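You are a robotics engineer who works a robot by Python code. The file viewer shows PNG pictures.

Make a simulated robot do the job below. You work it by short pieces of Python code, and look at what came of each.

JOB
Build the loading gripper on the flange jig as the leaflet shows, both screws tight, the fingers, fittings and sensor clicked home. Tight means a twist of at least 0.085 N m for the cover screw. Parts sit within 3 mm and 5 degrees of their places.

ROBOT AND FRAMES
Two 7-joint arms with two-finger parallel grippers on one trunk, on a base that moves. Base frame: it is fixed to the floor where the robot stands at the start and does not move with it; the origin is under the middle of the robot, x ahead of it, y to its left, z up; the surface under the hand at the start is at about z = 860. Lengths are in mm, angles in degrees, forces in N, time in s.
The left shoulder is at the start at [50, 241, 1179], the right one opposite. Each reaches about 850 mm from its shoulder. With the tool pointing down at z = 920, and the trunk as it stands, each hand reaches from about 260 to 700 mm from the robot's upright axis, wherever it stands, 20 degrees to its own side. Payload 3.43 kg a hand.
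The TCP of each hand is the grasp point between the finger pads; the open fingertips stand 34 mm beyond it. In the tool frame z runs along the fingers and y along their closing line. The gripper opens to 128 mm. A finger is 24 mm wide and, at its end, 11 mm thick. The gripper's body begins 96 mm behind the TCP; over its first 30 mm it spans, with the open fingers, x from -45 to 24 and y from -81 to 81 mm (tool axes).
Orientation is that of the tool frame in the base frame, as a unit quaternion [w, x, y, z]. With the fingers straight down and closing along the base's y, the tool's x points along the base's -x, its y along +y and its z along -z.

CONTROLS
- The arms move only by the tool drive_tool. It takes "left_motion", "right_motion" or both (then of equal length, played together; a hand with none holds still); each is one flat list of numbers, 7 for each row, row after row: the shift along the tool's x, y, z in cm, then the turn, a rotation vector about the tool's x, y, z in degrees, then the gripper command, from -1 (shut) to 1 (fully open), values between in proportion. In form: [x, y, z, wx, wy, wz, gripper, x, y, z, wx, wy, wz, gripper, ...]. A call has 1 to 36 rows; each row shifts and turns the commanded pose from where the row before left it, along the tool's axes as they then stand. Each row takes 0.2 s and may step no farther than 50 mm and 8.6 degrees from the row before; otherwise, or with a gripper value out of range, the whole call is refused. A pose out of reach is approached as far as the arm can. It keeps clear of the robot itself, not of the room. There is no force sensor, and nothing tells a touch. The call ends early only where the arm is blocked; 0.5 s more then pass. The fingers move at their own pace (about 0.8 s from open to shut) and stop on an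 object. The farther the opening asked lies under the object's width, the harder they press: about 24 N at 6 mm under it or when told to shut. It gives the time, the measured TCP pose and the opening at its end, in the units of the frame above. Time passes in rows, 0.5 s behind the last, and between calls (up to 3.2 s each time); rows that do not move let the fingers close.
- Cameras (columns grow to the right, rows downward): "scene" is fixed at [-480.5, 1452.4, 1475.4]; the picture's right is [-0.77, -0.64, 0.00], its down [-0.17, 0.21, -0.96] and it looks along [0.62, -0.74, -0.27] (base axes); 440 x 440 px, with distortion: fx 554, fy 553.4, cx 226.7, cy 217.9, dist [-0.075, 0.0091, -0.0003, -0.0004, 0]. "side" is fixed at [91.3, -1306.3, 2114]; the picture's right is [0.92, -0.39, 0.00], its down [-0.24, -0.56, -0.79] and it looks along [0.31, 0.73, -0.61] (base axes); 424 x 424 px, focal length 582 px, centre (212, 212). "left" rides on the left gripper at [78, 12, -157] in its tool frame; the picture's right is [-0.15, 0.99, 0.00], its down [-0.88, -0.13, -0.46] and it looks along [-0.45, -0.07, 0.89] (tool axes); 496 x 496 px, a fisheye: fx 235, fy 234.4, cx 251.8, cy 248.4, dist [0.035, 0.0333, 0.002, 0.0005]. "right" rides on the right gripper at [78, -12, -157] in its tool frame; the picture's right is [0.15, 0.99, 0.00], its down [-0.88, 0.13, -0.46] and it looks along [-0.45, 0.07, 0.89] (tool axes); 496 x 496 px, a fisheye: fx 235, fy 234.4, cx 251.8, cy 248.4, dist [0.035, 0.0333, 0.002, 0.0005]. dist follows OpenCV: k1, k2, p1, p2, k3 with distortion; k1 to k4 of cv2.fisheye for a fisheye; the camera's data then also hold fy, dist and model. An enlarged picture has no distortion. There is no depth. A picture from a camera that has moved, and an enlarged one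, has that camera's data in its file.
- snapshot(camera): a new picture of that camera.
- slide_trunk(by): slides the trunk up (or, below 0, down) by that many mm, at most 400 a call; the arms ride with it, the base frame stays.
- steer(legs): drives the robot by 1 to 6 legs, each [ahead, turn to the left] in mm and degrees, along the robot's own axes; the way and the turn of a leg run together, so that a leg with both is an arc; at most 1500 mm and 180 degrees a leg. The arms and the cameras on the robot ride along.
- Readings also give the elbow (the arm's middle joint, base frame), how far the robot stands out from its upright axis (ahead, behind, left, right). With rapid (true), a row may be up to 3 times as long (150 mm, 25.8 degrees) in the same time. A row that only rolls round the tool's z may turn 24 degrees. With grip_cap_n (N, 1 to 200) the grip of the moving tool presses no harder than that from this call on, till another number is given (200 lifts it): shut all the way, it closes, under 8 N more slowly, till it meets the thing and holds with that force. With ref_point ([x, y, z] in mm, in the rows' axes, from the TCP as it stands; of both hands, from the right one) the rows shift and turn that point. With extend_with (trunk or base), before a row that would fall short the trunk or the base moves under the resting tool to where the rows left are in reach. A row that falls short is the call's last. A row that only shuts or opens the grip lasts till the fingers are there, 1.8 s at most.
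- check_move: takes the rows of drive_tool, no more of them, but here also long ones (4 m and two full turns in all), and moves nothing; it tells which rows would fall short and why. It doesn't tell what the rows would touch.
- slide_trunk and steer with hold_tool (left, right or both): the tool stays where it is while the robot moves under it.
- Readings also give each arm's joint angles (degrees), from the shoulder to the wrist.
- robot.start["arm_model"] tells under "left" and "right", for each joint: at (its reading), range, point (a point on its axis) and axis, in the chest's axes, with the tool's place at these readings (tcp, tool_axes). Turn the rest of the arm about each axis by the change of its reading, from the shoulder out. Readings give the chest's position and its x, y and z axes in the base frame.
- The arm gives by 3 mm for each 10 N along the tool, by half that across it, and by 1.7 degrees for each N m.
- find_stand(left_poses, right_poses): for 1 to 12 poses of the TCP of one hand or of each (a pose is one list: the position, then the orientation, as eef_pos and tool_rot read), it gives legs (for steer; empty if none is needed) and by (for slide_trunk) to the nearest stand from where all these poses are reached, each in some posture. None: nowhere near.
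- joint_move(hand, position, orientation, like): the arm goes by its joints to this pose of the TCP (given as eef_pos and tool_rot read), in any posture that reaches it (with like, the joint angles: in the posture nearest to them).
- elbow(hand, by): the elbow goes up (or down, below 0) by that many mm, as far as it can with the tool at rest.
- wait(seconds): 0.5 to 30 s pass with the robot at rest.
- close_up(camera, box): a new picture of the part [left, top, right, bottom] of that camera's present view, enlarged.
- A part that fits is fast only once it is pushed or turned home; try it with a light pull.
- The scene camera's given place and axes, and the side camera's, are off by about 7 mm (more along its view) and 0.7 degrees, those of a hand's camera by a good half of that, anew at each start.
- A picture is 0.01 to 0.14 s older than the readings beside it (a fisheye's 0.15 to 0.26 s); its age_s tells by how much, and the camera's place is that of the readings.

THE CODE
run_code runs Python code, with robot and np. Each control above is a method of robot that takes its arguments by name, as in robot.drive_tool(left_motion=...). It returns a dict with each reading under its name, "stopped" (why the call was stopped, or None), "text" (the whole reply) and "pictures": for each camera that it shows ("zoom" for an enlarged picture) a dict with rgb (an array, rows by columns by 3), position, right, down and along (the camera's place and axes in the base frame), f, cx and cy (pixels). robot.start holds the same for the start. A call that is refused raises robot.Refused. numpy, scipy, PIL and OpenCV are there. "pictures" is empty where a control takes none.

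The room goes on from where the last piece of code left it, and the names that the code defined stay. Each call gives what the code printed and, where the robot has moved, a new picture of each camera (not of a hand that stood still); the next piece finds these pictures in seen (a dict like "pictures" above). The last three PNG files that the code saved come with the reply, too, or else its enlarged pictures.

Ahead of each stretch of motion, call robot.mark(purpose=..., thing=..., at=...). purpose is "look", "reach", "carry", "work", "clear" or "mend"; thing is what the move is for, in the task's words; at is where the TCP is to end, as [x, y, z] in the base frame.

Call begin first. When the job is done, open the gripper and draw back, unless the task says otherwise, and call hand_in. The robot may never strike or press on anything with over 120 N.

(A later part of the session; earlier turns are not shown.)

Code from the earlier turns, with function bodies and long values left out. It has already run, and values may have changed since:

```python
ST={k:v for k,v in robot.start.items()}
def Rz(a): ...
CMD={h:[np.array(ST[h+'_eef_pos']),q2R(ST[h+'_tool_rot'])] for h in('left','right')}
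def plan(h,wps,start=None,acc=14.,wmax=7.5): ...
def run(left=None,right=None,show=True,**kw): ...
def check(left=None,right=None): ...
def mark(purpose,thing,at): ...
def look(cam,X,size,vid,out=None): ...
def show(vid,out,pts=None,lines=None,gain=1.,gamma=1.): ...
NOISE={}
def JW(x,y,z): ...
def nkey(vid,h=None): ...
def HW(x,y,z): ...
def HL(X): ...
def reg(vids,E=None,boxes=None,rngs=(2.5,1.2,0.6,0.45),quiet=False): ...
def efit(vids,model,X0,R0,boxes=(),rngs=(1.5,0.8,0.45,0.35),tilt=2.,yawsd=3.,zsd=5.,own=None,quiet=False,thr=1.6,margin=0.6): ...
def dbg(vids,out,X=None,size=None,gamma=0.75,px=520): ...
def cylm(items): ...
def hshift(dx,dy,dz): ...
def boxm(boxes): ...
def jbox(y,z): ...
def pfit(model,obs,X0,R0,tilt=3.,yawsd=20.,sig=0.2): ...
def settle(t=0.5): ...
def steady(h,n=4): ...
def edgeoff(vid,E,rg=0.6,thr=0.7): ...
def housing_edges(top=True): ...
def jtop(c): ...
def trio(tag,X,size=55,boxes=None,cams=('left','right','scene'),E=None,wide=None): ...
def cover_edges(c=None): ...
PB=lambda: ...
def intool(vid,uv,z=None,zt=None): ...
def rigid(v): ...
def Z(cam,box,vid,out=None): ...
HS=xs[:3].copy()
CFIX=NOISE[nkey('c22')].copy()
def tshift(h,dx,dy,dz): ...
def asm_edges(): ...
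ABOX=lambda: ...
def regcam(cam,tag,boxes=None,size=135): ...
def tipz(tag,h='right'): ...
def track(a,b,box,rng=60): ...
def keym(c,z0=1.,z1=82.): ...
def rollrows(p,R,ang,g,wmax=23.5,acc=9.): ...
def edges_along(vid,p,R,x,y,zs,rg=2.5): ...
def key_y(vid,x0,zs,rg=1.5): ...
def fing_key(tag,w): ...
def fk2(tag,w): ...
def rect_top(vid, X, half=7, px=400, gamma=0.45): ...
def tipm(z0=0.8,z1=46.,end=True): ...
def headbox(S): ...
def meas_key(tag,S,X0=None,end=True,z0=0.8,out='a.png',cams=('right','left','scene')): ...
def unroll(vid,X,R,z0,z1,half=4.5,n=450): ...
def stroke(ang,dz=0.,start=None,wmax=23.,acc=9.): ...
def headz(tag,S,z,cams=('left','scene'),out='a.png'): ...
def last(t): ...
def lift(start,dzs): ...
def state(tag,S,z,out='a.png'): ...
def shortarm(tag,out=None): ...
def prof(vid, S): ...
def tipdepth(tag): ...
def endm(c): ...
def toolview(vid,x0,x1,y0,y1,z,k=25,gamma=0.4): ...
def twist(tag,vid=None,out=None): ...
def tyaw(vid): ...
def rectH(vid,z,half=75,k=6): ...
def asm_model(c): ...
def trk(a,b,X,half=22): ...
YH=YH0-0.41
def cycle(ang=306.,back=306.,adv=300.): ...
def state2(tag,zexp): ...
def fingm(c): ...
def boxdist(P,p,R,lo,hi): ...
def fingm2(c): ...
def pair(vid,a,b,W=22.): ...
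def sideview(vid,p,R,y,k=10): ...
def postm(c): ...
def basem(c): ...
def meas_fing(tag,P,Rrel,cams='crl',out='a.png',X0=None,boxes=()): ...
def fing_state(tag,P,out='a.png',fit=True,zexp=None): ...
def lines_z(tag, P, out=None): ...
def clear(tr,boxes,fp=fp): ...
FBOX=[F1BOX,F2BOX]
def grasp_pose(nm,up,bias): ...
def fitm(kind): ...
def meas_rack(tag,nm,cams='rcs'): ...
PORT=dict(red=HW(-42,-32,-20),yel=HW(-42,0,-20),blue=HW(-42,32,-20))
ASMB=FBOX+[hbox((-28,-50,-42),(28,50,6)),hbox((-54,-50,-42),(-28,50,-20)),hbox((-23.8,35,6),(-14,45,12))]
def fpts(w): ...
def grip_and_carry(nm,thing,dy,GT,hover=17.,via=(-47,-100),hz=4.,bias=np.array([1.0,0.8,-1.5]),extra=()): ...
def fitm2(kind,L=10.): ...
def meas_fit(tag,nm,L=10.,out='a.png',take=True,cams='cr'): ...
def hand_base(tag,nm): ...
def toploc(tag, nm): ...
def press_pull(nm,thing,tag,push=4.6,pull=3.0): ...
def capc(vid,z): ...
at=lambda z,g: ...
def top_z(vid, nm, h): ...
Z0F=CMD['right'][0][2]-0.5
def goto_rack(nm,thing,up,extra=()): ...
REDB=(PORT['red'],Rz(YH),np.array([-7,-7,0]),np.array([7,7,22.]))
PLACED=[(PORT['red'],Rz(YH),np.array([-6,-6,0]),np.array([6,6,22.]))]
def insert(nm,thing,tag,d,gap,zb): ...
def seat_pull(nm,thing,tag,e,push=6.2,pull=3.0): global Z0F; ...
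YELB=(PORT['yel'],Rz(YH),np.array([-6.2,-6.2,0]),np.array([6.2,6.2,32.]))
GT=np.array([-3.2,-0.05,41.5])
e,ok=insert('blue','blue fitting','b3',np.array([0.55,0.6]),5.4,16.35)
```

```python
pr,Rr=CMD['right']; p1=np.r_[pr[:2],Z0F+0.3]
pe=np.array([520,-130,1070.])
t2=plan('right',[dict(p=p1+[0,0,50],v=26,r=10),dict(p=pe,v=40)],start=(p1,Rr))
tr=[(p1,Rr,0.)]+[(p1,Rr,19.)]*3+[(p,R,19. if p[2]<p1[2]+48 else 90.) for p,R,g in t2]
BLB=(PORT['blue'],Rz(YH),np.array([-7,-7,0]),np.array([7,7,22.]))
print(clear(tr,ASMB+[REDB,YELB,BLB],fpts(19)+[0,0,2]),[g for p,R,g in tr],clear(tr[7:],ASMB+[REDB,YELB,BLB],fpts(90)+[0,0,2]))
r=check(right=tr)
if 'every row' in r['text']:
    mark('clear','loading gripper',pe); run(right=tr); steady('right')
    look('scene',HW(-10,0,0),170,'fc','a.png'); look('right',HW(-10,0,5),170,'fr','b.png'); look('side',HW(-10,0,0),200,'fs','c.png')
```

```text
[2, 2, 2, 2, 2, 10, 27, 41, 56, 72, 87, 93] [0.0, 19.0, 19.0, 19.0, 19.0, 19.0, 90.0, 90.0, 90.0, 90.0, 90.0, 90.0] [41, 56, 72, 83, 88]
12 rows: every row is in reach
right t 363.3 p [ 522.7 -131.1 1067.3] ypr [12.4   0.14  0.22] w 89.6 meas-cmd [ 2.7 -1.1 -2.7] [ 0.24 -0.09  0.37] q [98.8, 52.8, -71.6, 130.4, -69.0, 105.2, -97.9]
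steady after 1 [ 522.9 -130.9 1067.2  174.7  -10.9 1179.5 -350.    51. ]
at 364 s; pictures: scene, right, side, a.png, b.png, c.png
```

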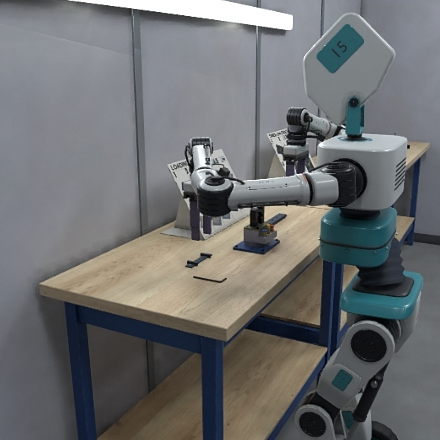

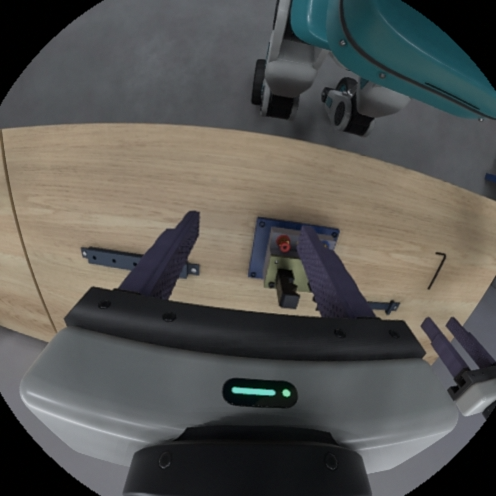

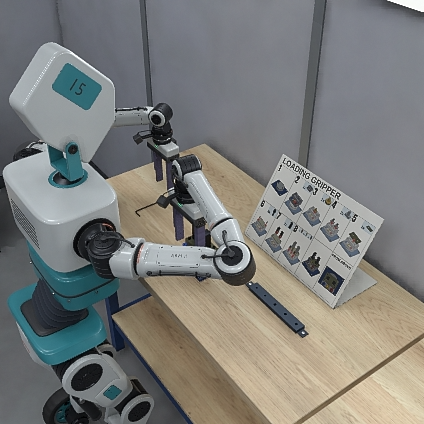

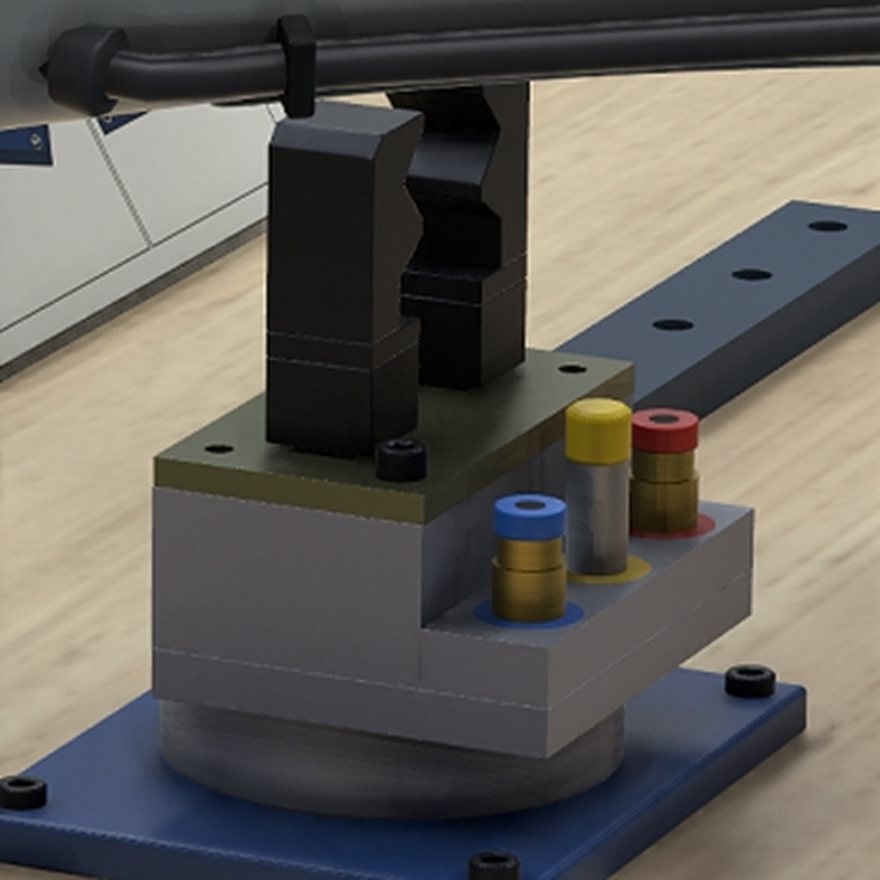

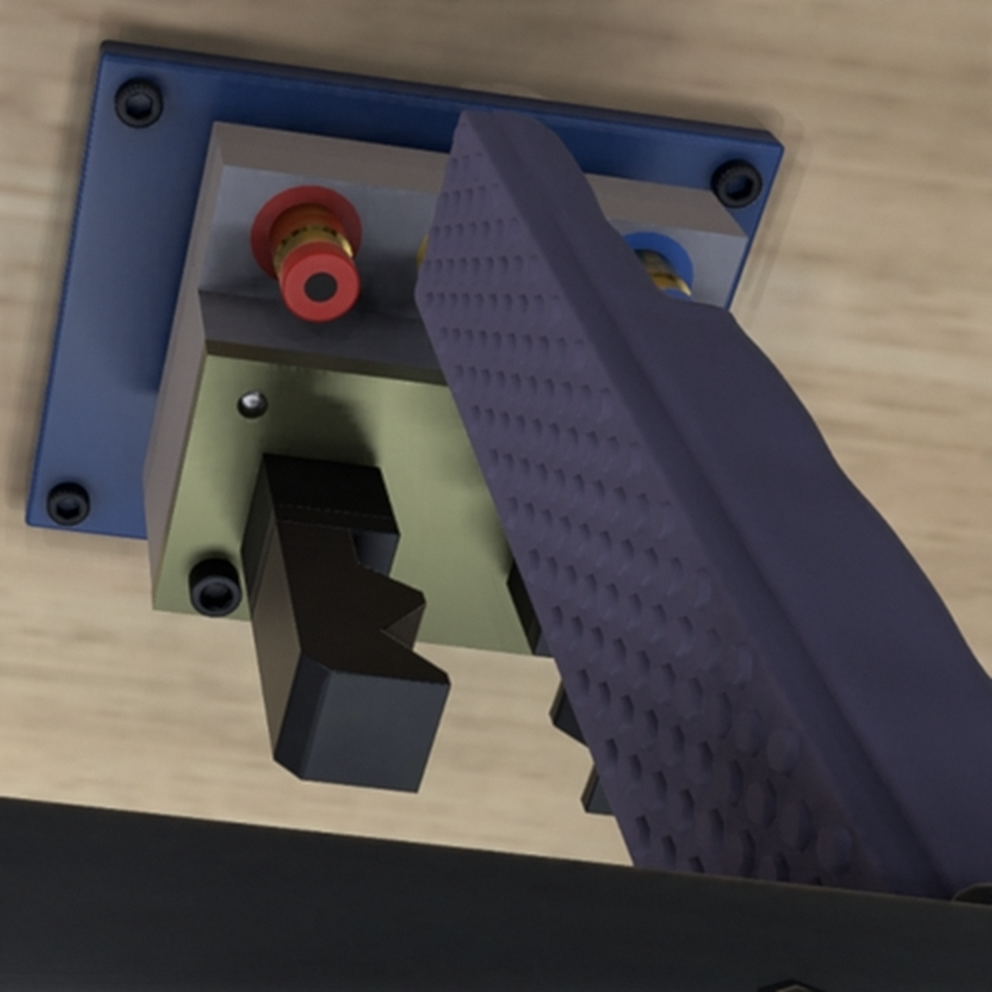

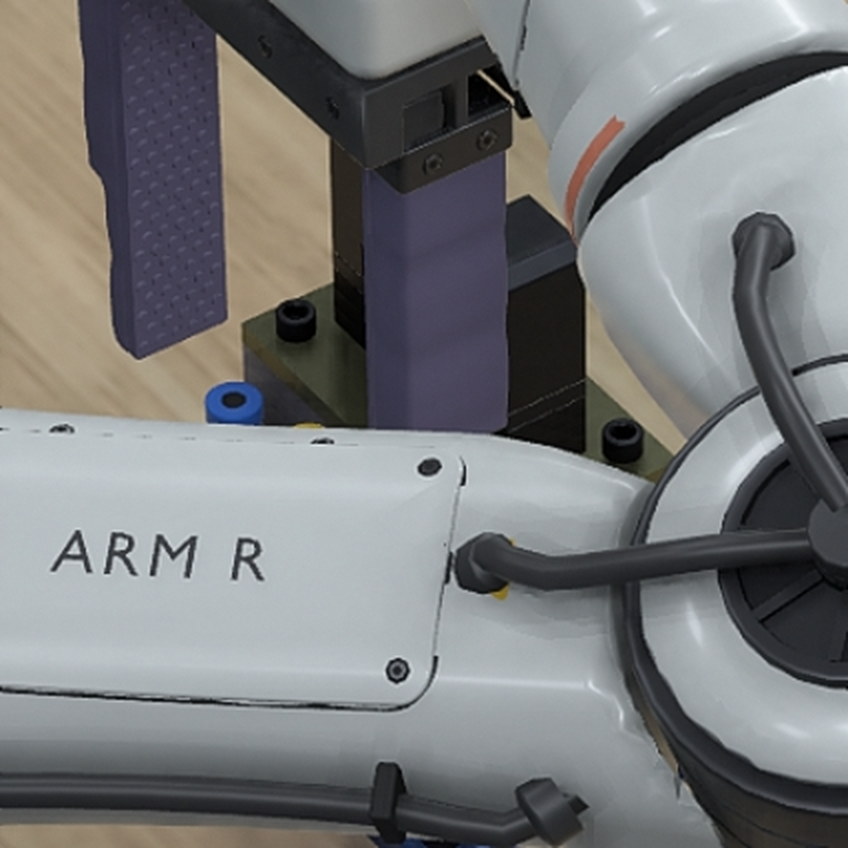

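```python
NOISE[nkey('fc')]=CFIX.copy()
allb=FBOX+[REDB,YELB,BLB]
own=[(lo,hi) for _,_,lo,hi in ABOX()]
pA,RA=efit(['fc'],asm_model,HS,Rz(YH),own=own,boxes=allb,tilt=0.5,zsd=2,rngs=(1.2,0.7,0.45))
regcam('left','fin',boxes=allb); regcam('right','fin',boxes=allb)
for nm in('red','yel','blue'):
    look('scene',PORT[nm]+[0,0,12],45,'ffc'); look('left',PORT[nm]+[0,0,12],45,'ffl'); look('right',PORT[nm]+[0,0,12],45,'ffr')
    oth=[b for b,n in zip((REDB,YELB,BLB),('red','yel','blue')) if n!=nm]
    X,R=efit(['ffc','ffl','ffr'],fitm('yel' if nm=='yel' else 'red'),PORT[nm],Rz(YH),rngs=(1.2,0.7,0.45),tilt=1.,yawsd=0.01,zsd=2,boxes=oth+ASMB[:3],quiet=True)
    print(nm,'base-port',((X-PORT[nm])@Rz(YH)).round(2),'tilt',np.degrees(np.arccos(R[2,2])).round(2))
look('left',JW(0,345,862),150,'fkl')
show('fkl','a.png',pts=[JW(49.1,353.6,862),JW(-43.5,353.6,862),JW(-43.5,320,862)])
look('side',JW(232,-205,935),190,'fleaf','b.png')
look('left',HW(-10,0,5),150,'fl','c.png')
```

```text
efit [605.47 -24.78 928.93] H frame [ 1.7  -4.74 -1.66] dyaw,pitch,roll [-0.15 -0.1  -0.04] sd [0.62 0.88 0.32 0.04 0.05 0.05] n [361] med 0.08
reg ['lfin'] [-0.08  0.3  -0.99 -0.02  0.18  0.01] n 383 med mm 0.097
reg ['rfin'] [ 0.22  0.55  0.83 -0.16  0.24  0.13] n 241 med mm 0.053
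red base-port [ 0.08  0.04 -0.54] tilt 0.21
yel base-port [ 0.09 -0.87 -0.13] tilt 1.23
blue base-port [ 0.07 -1.16 -0.87] tilt 2.37
at 364 s; pictures: a.png, b.png, c.png
```

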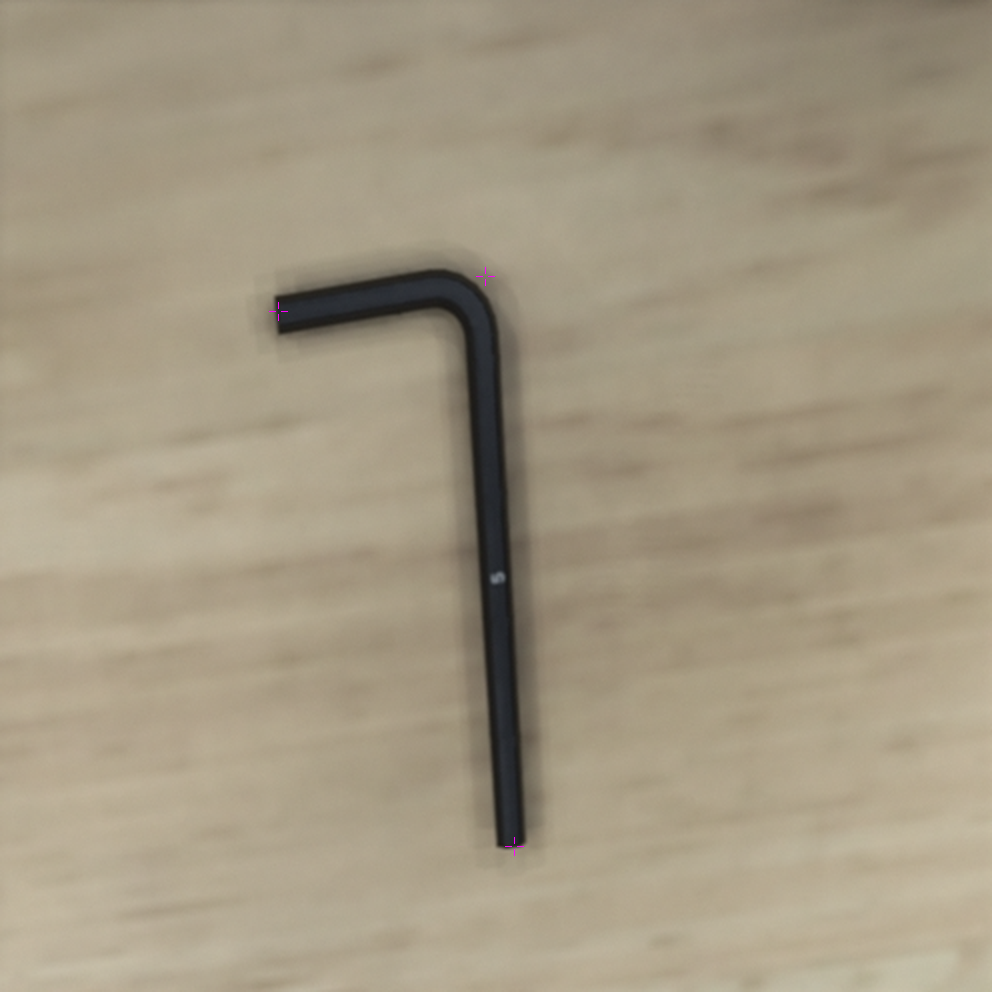

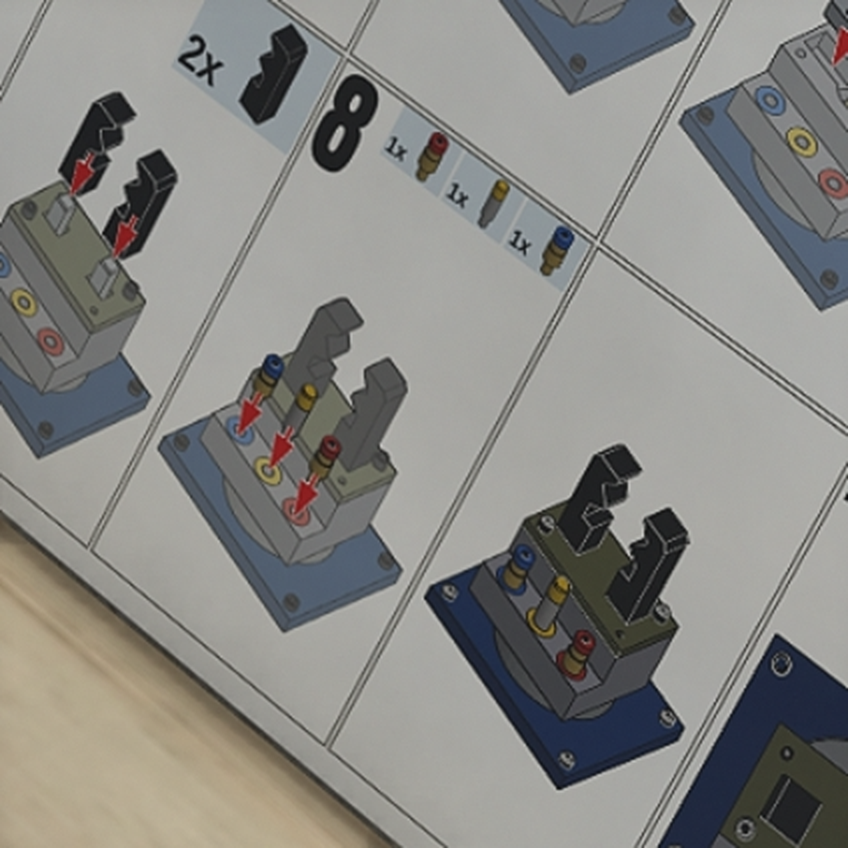

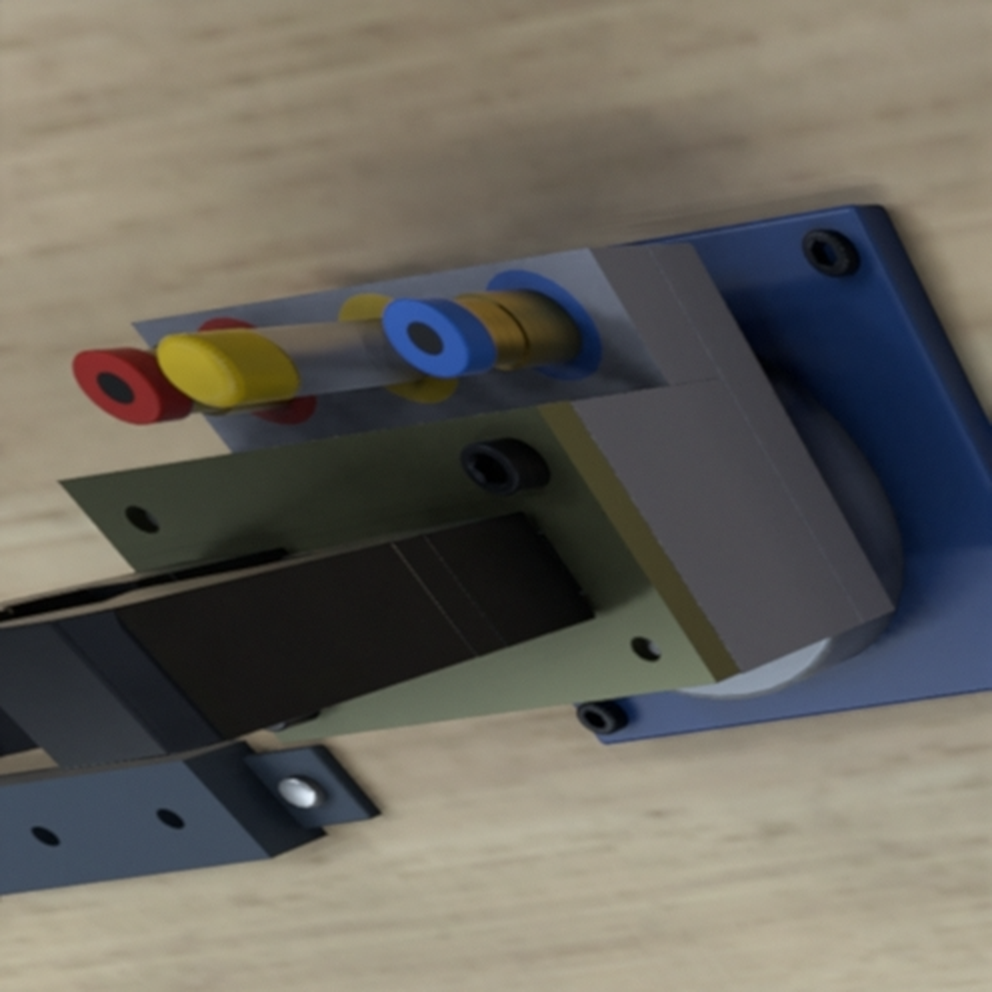

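```python
regcam('scene','fin')
for nm,X_ in(('cover corner -x+y',HW(-28,50,3)),('cover corner +x+y',HW(28,50,3)),('port corner +y',HW(-54,50,-20)),('low corner',HW(-54,50,-42)),('screw 1',HW(-19,40,10))):
    try: print(nm,trk('cb1','cfin',X_,26))
    except Exception as e: print(nm,'n/a')
pA,RA=efit(['cfin','lfin','rfin'],asm_model,HS,Rz(YH),own=own,boxes=allb,tilt=0.5,zsd=2,rngs=(1.2,0.7,0.45))
print(ST['left_grip_width'], ST['right_grip_width'])
```

```text
cover corner -x+y (array([0.14, 0.04]), 0.53)
cover corner +x+y n/a
port corner +y (array([-3.78,  0.8 ]), 0.64)
low corner (array([0.14, 0.09]), 0.98)
screw 1 (array([0.32, 0.26]), 0.7)
efit [602.8  -20.51 930.63] H frame [-0.02 -0.01  0.05] dyaw,pitch,roll [0.02 0.02 0.06] sd [0.02 0.02 0.03 0.03 0.04 0.02] n [358, 384, 248] med 0.108
60.4 89.6
at 364 s; pictures: 1455_zoom.png
```

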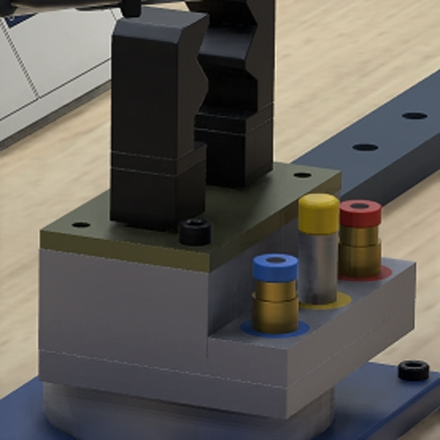

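Request:
hand_in()

```text
Handed in.
```

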